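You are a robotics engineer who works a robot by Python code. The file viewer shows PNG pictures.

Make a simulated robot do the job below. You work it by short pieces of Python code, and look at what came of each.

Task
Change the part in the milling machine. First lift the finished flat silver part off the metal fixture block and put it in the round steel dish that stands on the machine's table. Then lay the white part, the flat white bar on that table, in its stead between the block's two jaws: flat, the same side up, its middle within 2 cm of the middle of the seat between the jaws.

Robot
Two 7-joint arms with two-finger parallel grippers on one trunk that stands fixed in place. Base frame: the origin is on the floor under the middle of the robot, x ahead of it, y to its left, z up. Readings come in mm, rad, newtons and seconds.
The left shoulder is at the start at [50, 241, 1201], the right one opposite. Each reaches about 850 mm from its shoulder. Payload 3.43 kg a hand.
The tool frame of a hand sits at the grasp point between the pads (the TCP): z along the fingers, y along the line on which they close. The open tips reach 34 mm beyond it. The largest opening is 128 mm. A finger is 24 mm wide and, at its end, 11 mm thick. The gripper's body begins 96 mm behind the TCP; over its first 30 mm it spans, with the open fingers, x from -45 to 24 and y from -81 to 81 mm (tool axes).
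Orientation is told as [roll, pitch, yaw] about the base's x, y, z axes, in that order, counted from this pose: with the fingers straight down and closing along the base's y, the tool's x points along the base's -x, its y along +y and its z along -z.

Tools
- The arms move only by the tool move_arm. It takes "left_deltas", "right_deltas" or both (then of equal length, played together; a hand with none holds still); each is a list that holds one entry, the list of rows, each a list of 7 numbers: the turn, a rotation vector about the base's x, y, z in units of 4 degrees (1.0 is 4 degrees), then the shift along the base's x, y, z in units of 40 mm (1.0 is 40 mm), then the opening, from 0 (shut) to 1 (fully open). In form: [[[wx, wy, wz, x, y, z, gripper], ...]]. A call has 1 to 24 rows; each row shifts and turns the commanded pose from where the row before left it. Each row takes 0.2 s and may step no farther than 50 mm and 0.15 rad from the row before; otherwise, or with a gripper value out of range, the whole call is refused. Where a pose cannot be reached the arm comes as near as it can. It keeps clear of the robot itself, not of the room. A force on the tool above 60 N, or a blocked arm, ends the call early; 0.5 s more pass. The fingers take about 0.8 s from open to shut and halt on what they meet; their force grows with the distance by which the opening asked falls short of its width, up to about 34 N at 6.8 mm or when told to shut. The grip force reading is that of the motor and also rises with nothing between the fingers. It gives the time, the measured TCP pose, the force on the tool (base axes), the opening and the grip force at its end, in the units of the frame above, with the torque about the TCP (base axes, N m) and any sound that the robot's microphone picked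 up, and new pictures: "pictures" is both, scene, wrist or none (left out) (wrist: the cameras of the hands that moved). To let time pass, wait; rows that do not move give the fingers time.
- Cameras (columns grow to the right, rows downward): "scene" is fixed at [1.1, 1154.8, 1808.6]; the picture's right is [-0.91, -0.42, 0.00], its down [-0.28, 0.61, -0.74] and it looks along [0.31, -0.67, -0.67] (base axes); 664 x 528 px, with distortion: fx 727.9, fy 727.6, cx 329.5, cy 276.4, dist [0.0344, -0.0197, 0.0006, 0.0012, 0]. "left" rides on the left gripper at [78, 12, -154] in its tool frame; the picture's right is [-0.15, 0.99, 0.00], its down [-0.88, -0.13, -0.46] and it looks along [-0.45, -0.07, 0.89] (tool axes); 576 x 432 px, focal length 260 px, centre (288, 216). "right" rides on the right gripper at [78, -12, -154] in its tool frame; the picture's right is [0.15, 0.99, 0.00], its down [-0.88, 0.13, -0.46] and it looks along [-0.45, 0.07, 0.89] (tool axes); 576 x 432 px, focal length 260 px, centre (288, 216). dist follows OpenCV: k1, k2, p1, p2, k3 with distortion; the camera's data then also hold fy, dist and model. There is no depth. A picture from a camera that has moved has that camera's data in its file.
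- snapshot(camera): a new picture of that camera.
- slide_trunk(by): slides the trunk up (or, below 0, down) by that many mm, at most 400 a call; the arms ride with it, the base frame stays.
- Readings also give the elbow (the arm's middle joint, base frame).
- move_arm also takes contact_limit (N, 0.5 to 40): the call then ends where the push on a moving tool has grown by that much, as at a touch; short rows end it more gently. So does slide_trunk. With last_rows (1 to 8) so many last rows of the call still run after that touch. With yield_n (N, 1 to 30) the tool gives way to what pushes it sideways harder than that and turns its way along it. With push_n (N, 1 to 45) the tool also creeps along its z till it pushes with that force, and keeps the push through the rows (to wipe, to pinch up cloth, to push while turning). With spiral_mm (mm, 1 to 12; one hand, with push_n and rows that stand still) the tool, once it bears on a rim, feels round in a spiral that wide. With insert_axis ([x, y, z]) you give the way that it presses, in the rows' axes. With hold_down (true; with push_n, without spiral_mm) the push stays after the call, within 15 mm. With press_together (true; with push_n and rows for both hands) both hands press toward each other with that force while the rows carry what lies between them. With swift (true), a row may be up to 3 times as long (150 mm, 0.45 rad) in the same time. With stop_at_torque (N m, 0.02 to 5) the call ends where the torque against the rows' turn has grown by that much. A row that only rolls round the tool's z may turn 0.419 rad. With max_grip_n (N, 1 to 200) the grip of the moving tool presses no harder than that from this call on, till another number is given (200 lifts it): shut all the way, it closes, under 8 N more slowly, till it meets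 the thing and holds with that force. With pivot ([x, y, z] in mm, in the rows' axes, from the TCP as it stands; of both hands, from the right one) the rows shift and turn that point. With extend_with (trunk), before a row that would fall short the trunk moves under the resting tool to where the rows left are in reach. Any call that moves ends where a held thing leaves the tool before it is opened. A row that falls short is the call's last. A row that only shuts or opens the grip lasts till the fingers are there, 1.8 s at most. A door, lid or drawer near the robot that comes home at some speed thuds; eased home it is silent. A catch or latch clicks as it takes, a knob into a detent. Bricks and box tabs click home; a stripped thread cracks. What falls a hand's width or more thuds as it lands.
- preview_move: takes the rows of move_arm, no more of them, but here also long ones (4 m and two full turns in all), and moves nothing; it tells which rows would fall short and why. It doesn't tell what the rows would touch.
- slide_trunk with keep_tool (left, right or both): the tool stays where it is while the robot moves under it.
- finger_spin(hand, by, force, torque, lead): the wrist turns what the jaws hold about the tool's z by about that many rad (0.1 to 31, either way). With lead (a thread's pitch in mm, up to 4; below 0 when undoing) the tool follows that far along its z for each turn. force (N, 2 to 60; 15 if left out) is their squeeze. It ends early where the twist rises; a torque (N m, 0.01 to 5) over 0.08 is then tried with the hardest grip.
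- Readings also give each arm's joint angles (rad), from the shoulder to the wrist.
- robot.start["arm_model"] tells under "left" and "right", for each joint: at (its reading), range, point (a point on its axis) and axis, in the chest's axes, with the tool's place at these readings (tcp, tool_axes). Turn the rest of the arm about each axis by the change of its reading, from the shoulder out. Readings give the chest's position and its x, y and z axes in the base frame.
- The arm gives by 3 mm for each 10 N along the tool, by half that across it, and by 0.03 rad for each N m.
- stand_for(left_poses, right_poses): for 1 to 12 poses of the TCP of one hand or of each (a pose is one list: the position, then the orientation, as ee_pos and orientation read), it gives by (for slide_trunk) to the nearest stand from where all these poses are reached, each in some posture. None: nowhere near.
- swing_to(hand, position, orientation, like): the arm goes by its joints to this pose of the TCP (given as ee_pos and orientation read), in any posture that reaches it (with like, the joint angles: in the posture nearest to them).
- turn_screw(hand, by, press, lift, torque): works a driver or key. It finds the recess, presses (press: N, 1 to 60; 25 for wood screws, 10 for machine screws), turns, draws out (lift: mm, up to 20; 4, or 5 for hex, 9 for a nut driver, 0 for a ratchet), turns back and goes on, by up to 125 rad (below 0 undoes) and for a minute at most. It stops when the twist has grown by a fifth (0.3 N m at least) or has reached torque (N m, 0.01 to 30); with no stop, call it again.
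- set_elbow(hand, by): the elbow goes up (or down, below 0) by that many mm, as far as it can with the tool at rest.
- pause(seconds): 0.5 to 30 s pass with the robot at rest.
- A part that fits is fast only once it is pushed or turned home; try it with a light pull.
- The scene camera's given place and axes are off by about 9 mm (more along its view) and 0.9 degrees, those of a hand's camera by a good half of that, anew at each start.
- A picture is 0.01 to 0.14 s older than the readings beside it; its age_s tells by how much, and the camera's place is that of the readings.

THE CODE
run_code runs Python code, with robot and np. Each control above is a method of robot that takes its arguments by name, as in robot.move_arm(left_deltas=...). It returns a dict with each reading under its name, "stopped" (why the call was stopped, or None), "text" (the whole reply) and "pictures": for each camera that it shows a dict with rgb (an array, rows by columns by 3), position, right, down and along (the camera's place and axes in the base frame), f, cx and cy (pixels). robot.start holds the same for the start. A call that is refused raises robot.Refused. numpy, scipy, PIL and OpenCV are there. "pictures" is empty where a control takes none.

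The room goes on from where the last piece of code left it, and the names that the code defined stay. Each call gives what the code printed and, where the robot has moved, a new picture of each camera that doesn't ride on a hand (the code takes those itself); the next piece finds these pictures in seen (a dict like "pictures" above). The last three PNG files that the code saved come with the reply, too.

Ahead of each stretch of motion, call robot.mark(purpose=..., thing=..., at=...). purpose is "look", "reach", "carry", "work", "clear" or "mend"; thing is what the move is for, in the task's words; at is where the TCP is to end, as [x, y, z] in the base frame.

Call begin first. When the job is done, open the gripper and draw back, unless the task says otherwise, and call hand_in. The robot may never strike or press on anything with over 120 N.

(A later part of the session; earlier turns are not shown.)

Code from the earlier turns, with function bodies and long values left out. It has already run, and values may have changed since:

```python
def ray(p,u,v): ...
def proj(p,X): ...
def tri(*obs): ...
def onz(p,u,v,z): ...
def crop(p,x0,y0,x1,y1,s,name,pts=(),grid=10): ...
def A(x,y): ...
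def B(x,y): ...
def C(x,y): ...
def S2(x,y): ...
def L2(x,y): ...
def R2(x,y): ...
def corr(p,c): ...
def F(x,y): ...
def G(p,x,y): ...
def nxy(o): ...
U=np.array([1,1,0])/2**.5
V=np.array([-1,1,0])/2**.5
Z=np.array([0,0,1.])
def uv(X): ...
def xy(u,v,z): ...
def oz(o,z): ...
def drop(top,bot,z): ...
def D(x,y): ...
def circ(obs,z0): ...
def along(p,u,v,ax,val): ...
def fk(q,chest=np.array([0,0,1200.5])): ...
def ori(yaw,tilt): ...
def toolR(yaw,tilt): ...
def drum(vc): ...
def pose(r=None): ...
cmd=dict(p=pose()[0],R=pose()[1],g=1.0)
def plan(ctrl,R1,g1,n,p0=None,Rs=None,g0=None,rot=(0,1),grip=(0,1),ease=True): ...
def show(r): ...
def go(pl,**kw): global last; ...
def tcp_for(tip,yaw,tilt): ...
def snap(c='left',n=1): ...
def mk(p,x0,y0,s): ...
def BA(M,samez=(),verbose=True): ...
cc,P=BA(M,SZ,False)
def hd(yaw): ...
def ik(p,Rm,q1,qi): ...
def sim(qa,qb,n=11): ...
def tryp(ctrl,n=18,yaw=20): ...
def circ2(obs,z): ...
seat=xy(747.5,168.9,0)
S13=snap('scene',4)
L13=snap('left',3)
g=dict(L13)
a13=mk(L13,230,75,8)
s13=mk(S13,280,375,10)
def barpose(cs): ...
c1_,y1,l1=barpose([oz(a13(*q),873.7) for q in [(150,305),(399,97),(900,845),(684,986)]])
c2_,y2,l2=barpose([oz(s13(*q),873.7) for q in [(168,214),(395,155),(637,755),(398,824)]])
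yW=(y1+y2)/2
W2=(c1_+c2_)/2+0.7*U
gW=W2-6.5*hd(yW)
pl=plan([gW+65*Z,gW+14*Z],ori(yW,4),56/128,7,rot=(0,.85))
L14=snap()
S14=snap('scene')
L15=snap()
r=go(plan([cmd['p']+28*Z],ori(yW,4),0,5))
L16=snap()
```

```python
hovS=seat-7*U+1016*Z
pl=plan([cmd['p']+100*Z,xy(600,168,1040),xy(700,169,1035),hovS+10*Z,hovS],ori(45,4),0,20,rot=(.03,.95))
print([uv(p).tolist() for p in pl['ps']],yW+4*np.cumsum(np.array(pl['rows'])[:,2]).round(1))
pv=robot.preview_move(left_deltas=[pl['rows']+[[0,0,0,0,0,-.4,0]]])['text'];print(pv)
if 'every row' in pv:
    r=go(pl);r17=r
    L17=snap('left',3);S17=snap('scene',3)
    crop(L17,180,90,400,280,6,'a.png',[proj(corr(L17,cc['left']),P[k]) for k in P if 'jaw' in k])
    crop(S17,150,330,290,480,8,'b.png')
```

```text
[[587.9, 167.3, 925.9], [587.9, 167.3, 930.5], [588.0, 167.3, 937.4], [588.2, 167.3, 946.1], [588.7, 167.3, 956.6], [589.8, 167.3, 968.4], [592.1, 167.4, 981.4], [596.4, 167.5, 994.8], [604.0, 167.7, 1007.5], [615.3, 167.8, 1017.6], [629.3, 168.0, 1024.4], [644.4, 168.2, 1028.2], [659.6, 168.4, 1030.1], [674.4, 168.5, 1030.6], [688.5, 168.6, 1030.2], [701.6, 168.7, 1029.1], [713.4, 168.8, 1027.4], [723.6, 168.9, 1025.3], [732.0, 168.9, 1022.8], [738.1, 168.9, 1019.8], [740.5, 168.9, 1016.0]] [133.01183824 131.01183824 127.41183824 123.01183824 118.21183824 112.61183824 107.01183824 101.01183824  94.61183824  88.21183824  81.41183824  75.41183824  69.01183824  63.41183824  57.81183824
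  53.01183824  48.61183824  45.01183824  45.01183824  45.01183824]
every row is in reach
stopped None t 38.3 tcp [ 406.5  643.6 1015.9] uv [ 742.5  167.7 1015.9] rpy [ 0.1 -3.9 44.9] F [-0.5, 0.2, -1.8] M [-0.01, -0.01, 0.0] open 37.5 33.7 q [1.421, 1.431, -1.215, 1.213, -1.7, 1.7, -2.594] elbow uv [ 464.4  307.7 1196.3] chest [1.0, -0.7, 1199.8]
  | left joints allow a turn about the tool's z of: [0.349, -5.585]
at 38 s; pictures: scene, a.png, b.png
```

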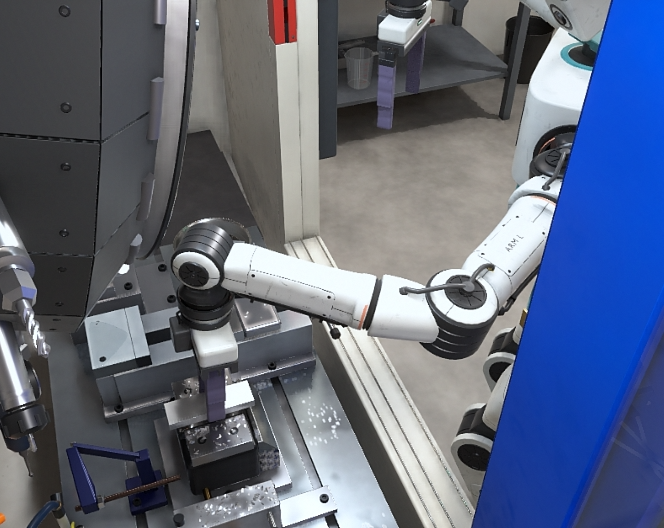

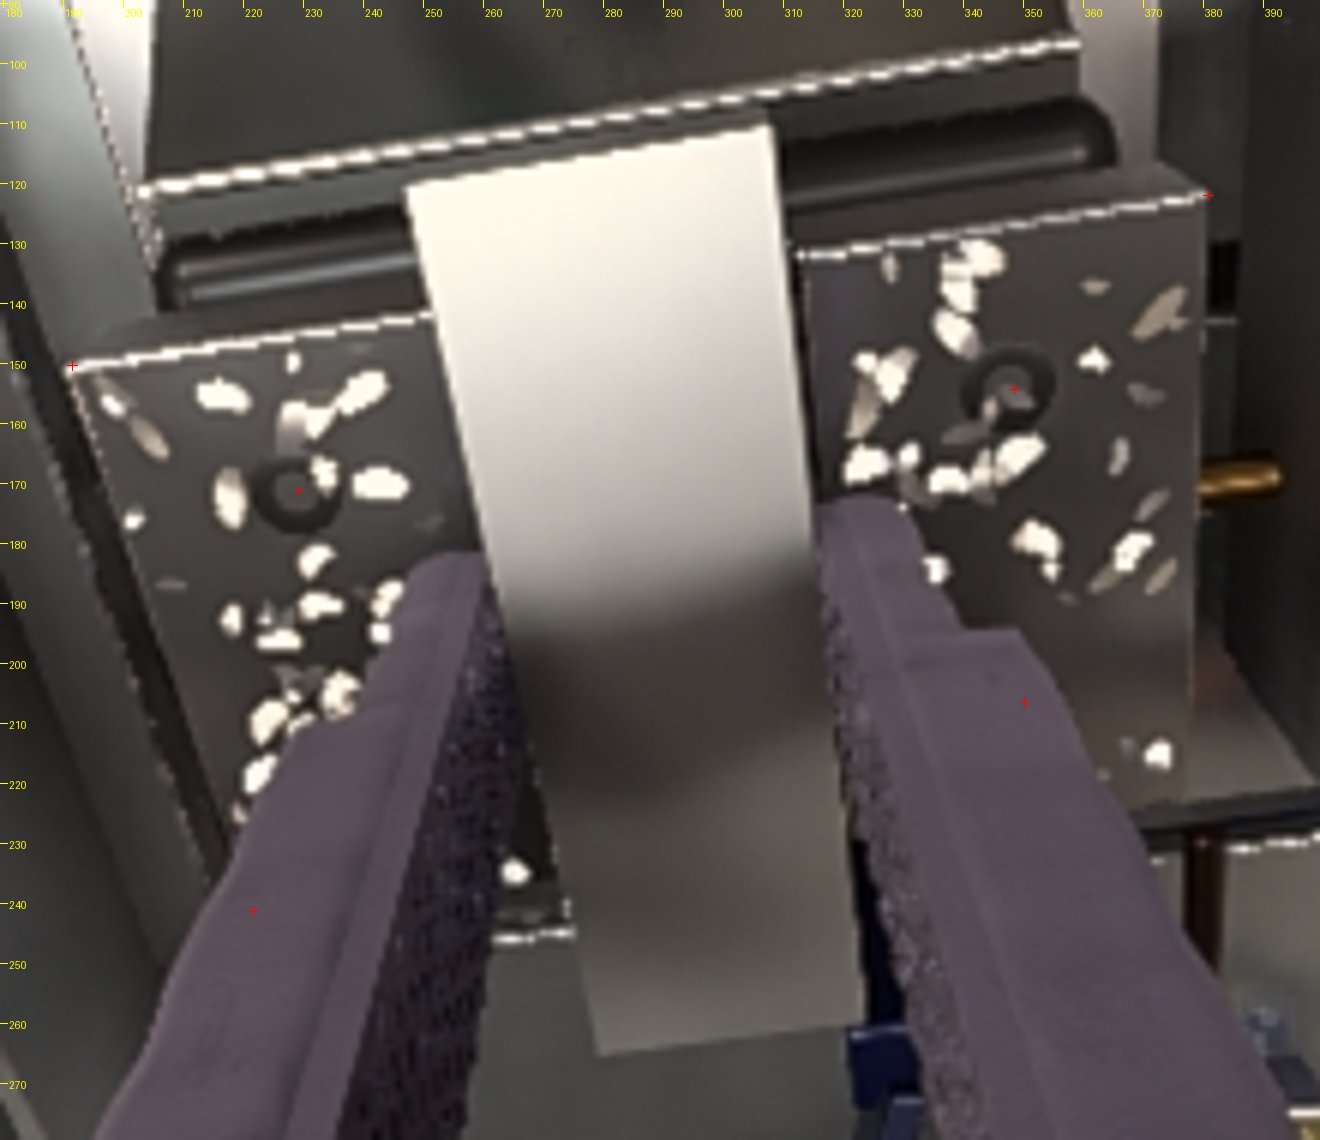

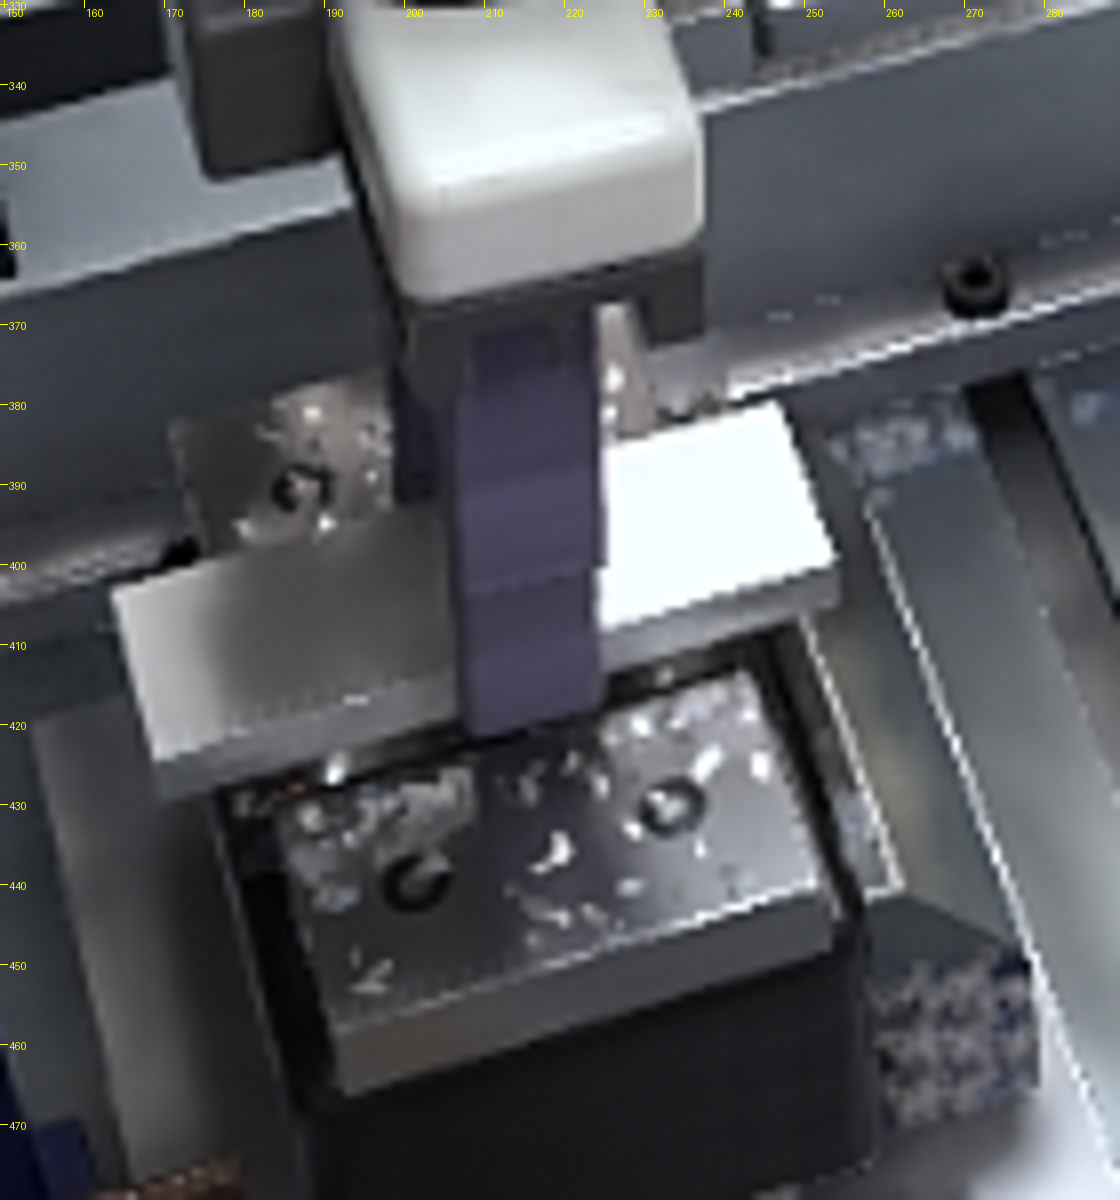

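```python
a17=mk(L17,180,90,6);s17=mk(S17,150,330,8);zt=1015.9-24.4
print([uv(oz(a17(*q),zt)) for q in [(405,187),(773,124),(864,1023),(598,1056)]])
c,y,l=barpose([oz(a17(*q),zt) for q in [(405,187),(773,124),(864,1023),(598,1056)]]);print(uv(c),y,l)
c,y,l=barpose([oz(s17(*q),zt) for q in [(773,402),(838,561),(157,762),(109,595)]]);print(uv(c),y,l)
print('jaw',[uv(oz(a17(*q),971)) for q in [(66,370),(1204,194),(795,256)]],[uv(oz(a17(*q),972)) for q in [(296,490),(1009,388)]])
```

```text
[array([687.9, 148.9, 991.5]), array([687.5, 187.1, 991.5]), array([806.9, 186.8, 991.5]), array([807.2, 149. , 991.5])]
[747.4 167.9 991.5] 44.95677374272978 119.39469812692167
[747.6 169.6 991.5] 45.76393025308826 119.21656147491085
jaw [array([706. ,  99.5, 971. ]), array([706. , 236.9, 971. ]), array([705.8, 189.2, 971. ])] [array([725. , 123.5, 972. ]), array([725.3, 213.6, 972. ])]
at 38 s; pictures: none, as the robot has not moved
```

```python
r=go(plan([cmd['p']+.2*V-15*Z],ori(45,4),0,6,ease=False),contact_limit=4);r18=r
L18=snap('left',3);S18=snap('scene',3)
crop(L18,180,90,400,280,6,'a.png')
crop(S18,150,330,290,480,8,'b.png',[proj(corr(S18,cc['scene']),P[k]) for k in P if 'silver' in k])
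```

```text
stopped stopped in row 6 (left hand): the force on the tool changed by as much as was asked; the commanded pose now lies on the row's line, as far along as the tool got t 40.2 tcp [ 404.5  643.8 1004.5] uv [ 741.3  169.2 1004.5] rpy [-0.1 -3.9 45. ] F [-0.2, -0.1, 1.2] M [-0.02, 0.06, 0.0] open 37.5 34.0 q [1.395, 1.438, -1.223, 1.22, -1.689, 1.667, -2.59] elbow uv [ 464.2  308.1 1193.9] chest [0.7, -0.8, 1199.7]
  | left joints allow a turn about the tool's z of: [0.349, -5.585]
  | stopped in row 6 (left hand): the force on the tool changed by as much as was asked; the commanded pose now lies on the row's line, as far along as the tool got
at 40 s; pictures: scene, a.png, b.png
```

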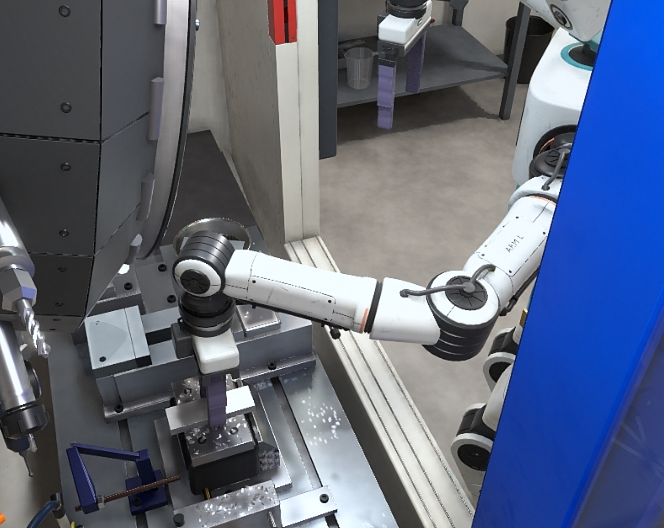

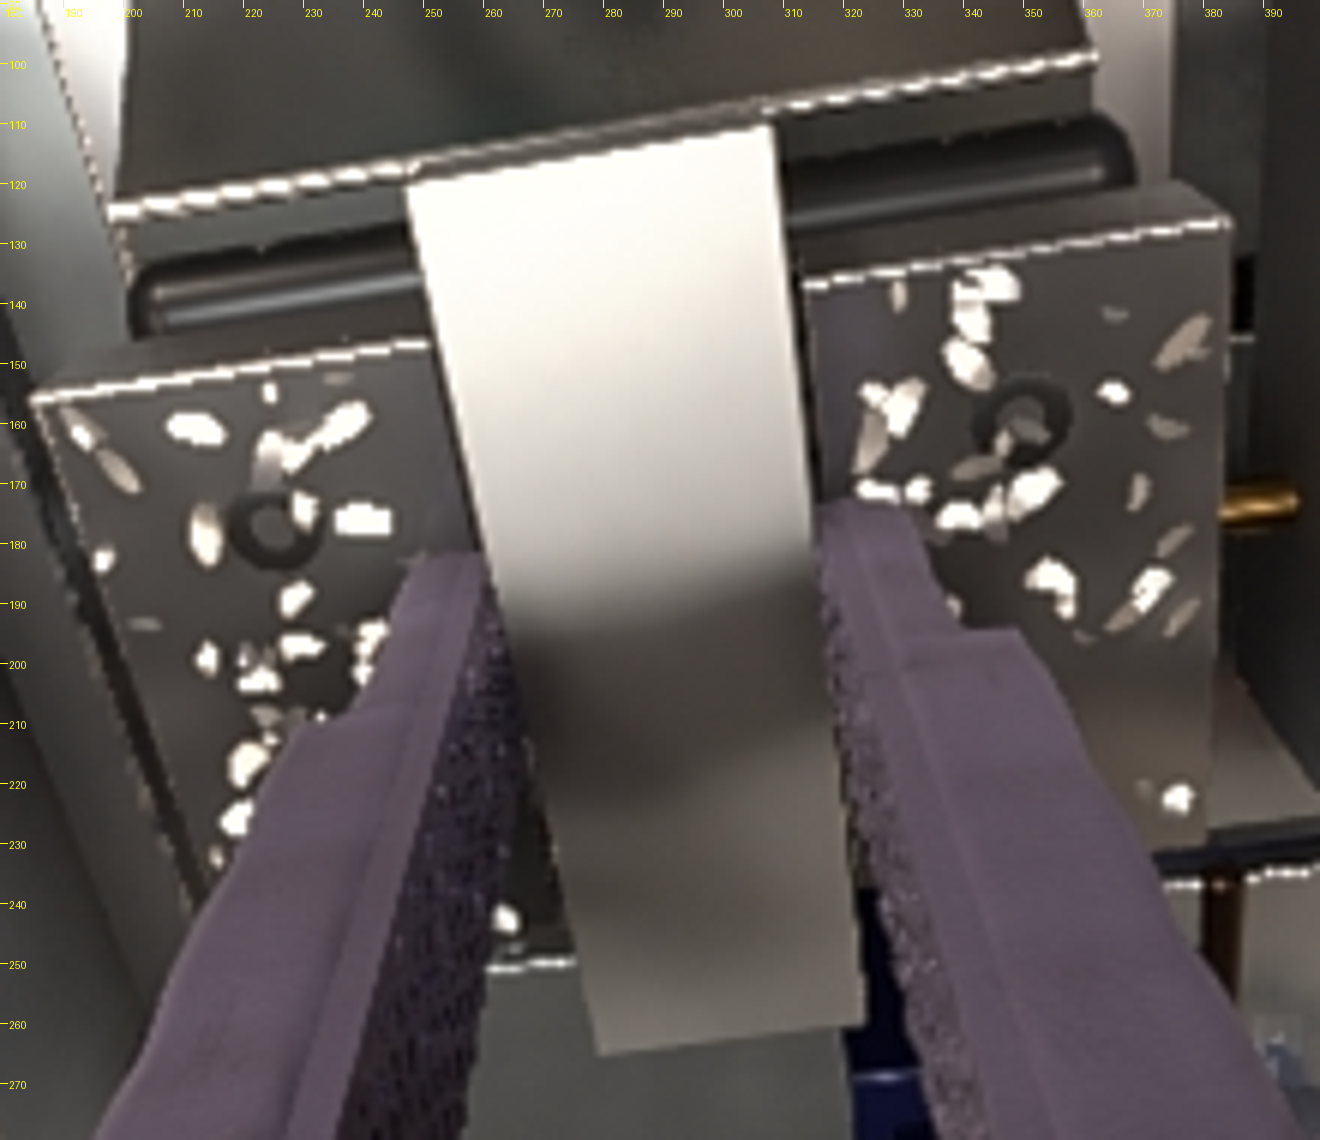

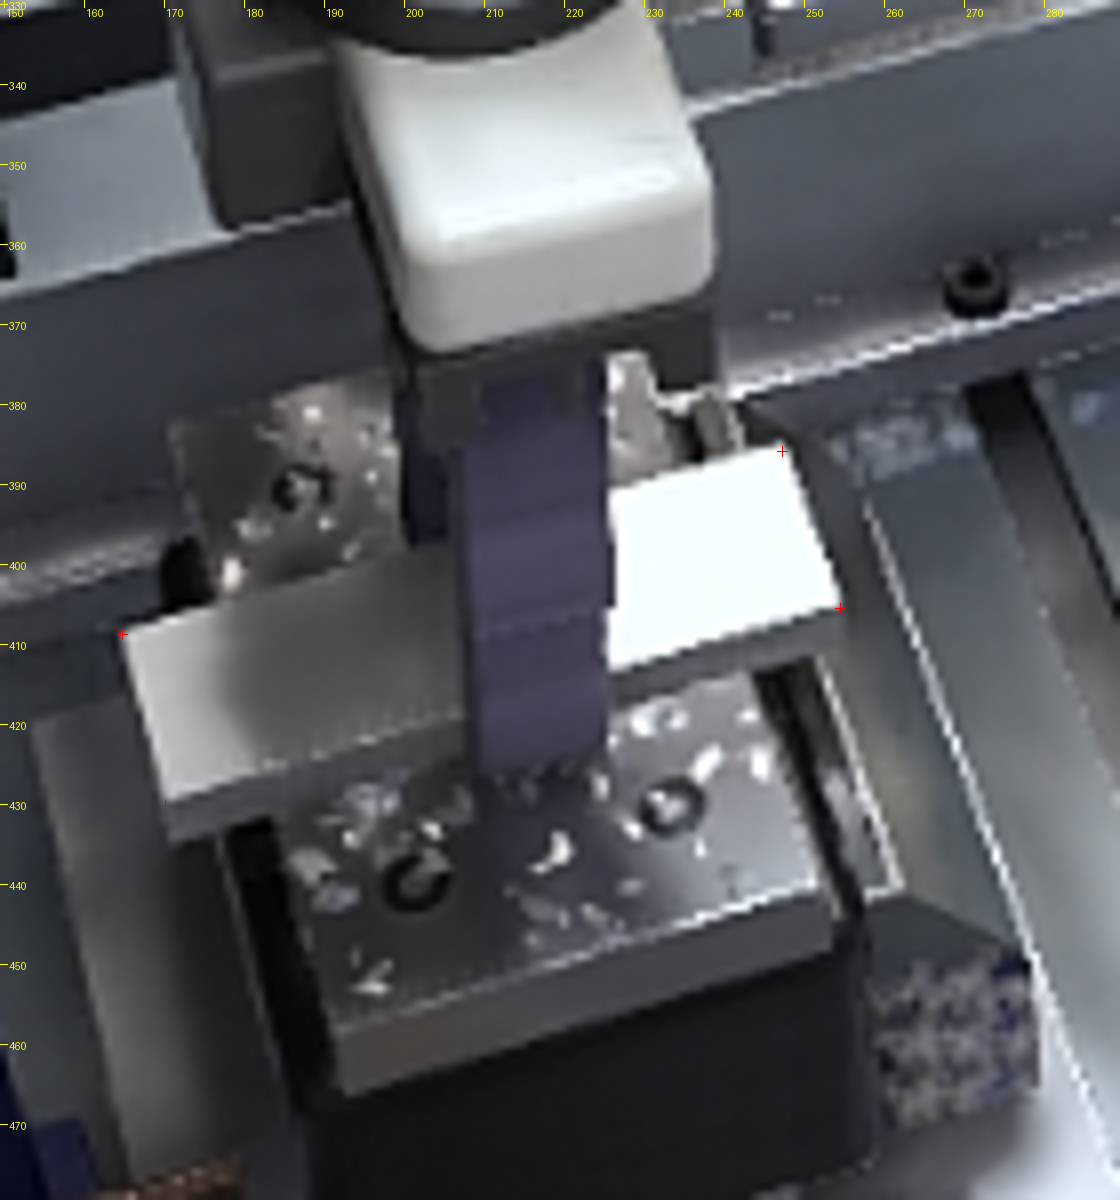

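```python
out=xy(400,62,1160)
robot.mark(purpose='clear',thing='white part',at=[float(a) for a in out])
r=go(plan([cmd['p']],cmd['R'],52/128,1));r19=r
L19=snap('left',3);S19=snap('scene',3)
crop(L19,180,90,400,280,6,'a.png',[proj(corr(L19,cc['left']),P[k]) for k in P if 'silver' in k])
pl=plan([cmd['p']+40*Z-3*U,xy(660,150,1060),xy(500,70,1110),out],ori(20,0),1,13,rot=(.15,1),grip=(.1,.6))
print([uv(p).tolist() for p in pl['ps']]);print(robot.preview_move(left_deltas=[pl['rows']])['text'])
```

```text
stopped None t 41.0 tcp [ 404.6  643.7 1004.5] uv [ 741.3  169.1 1004.5] rpy [-0.1 -3.9 45. ] F [-1.2, -0.1, 0.3] M [0.0, 0.0, -0.01] open 52.6 0.1 q [1.395, 1.438, -1.222, 1.22, -1.689, 1.667, -2.59] elbow uv [ 464.2  308.1 1193.9] chest [0.8, -0.8, 1199.8]
  | left joints allow a turn about the tool's z of: [0.349, -5.585]
[[741.3, 169.2, 1004.5], [736.8, 168.2, 1017.4], [721.1, 163.6, 1032.2], [696.5, 155.4, 1045.3], [666.4, 144.6, 1057.7], [632.5, 132.0, 1070.0], [596.4, 118.6, 1082.5], [559.7, 105.1, 1095.3], [523.5, 92.5, 1108.3], [489.3, 81.5, 1121.3], [458.5, 72.8, 1133.6], [432.4, 66.7, 1144.8], [412.4, 63.3, 1154.0], [400.0, 62.0, 1160.0]]
every row is in reach
at 41 s; pictures: scene, a.png
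```

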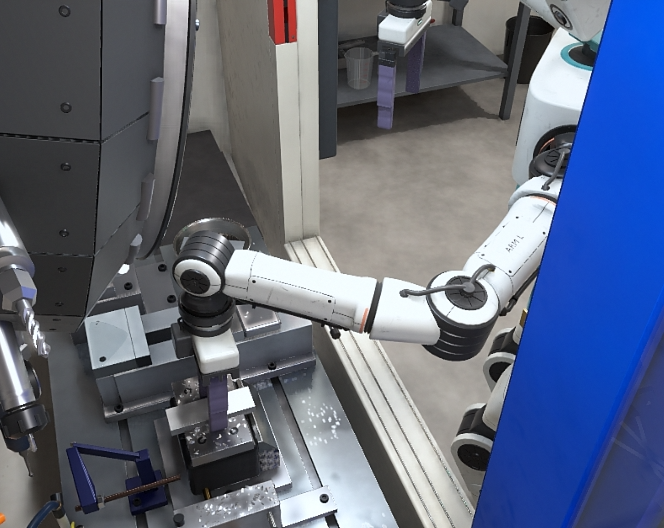

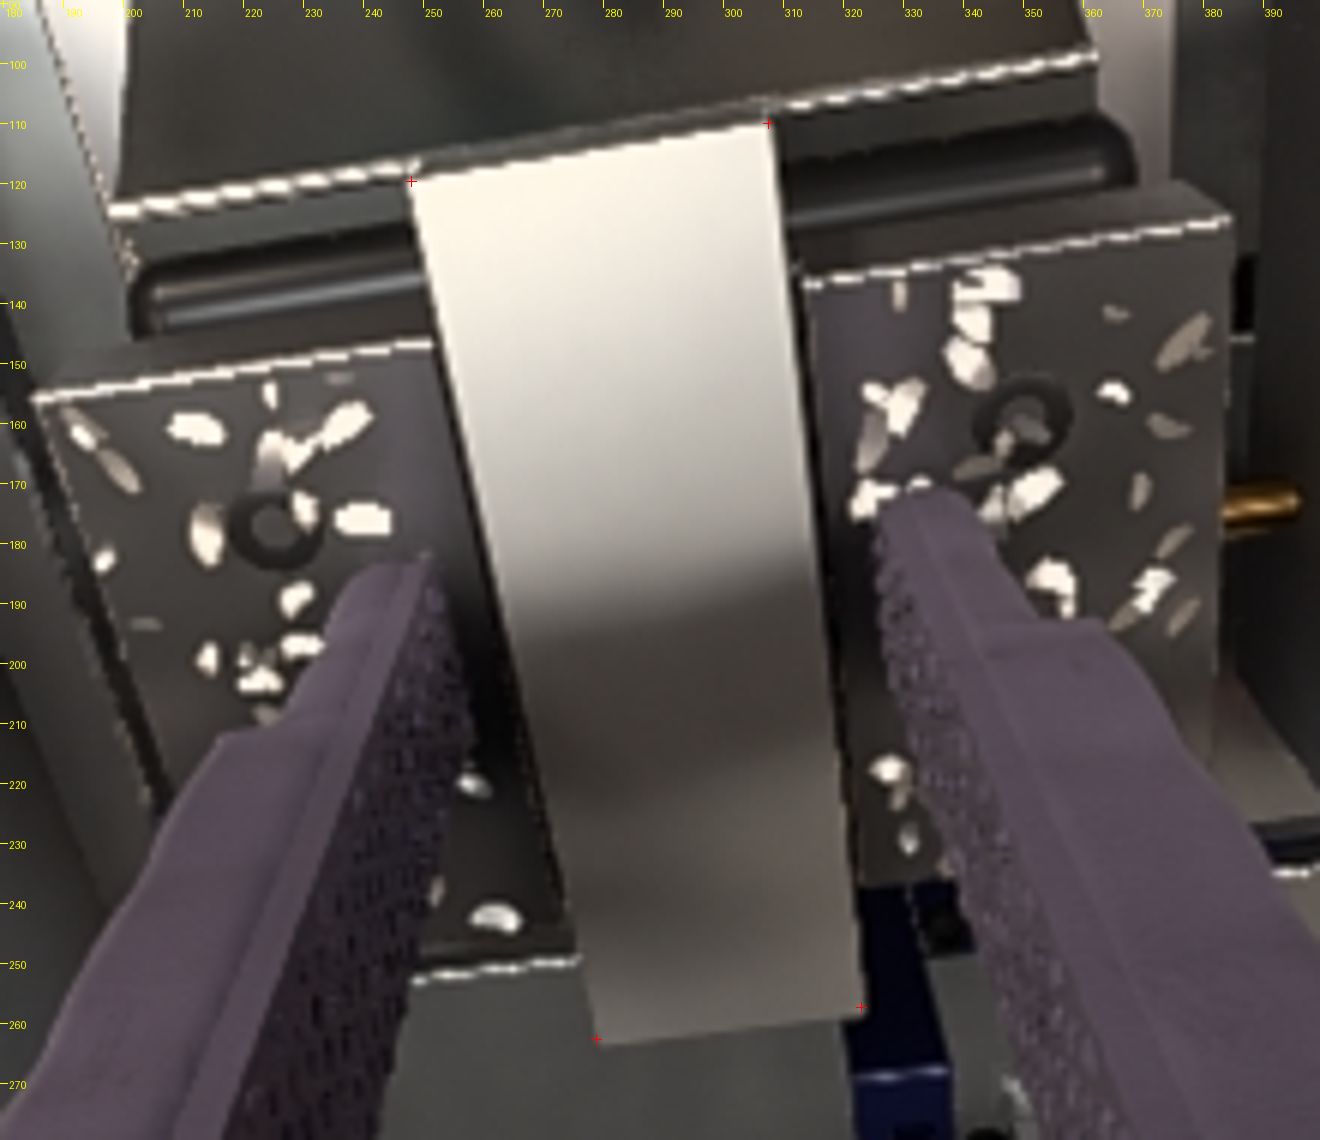

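```python
r=go(pl)
SF=snap('scene',4)
crop(SF,150,350,360,520,6,'a.png',[proj(corr(SF,cc['scene']),P[k]) for k in P if 'silver' in k])
crop(SF,150,180,290,300,8,'b.png')
RF=snap('right',3);crop(RF,320,230,420,320,9,'c.png')
```

```text
stopped None t 44.9 tcp [ 241.3  328.3 1158.4] uv [ 402.8   61.5 1158.4] rpy [ 0.2 -0.2 20. ] F [-0.2, -0.5, 0.0] M [-0.05, -0.02, 0.02] open 127.7 0.0 q [0.347, 1.967, 0.298, 2.306, -0.843, 1.761, -1.998] elbow uv [ 391.6  352.7 1324.1] chest [0.6, 0.2, 1200.7]
  | left joints allow a turn about the tool's z of: [1.047, -5.411]
at 45 s; pictures: scene, a.png, b.png, c.png
```

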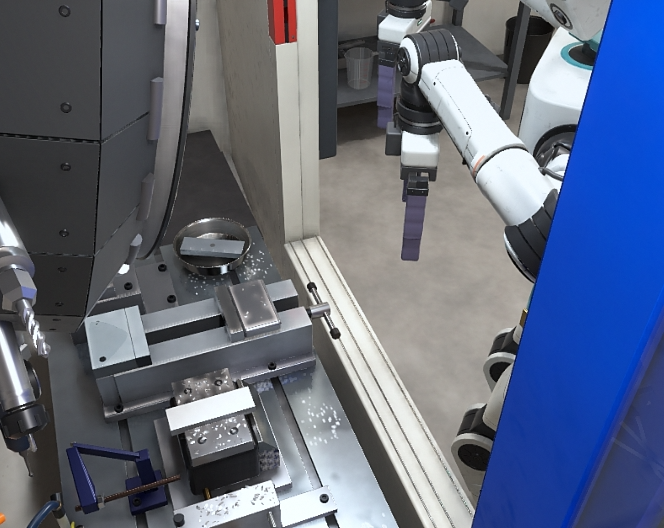

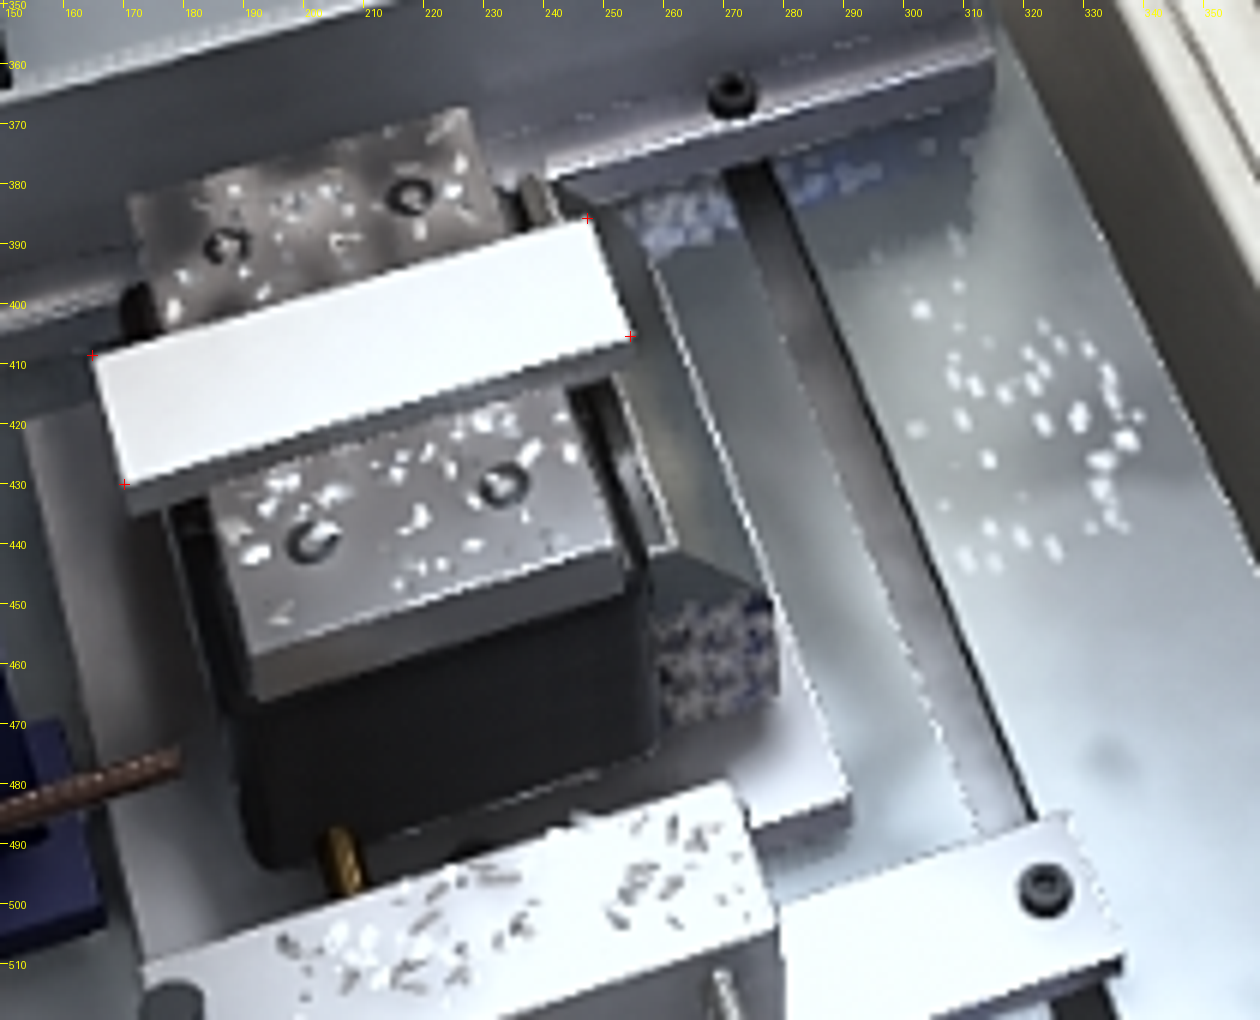

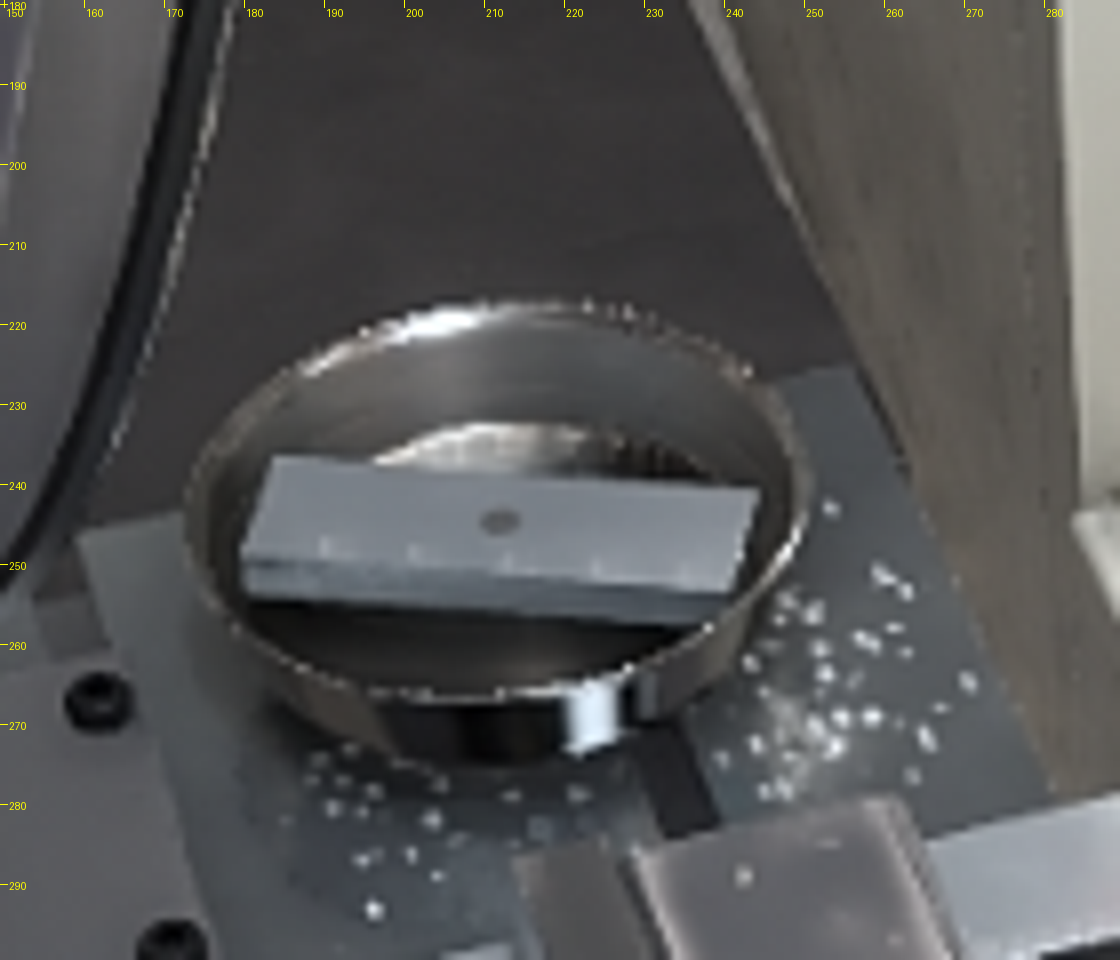

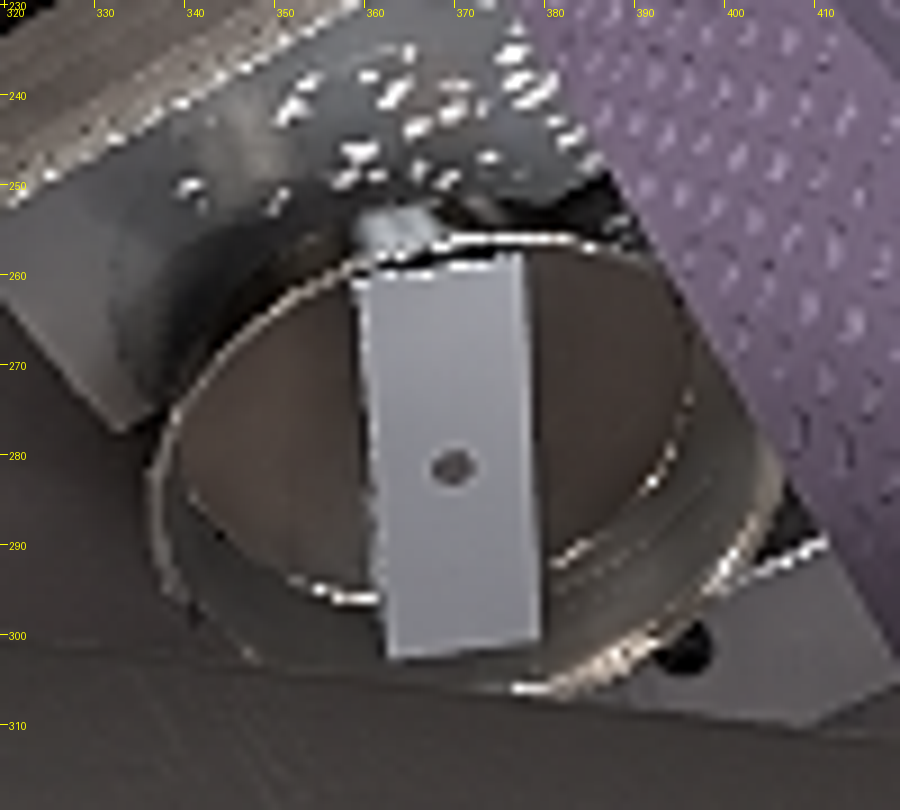

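Request:
hand_in()

```text
Handed in.
```

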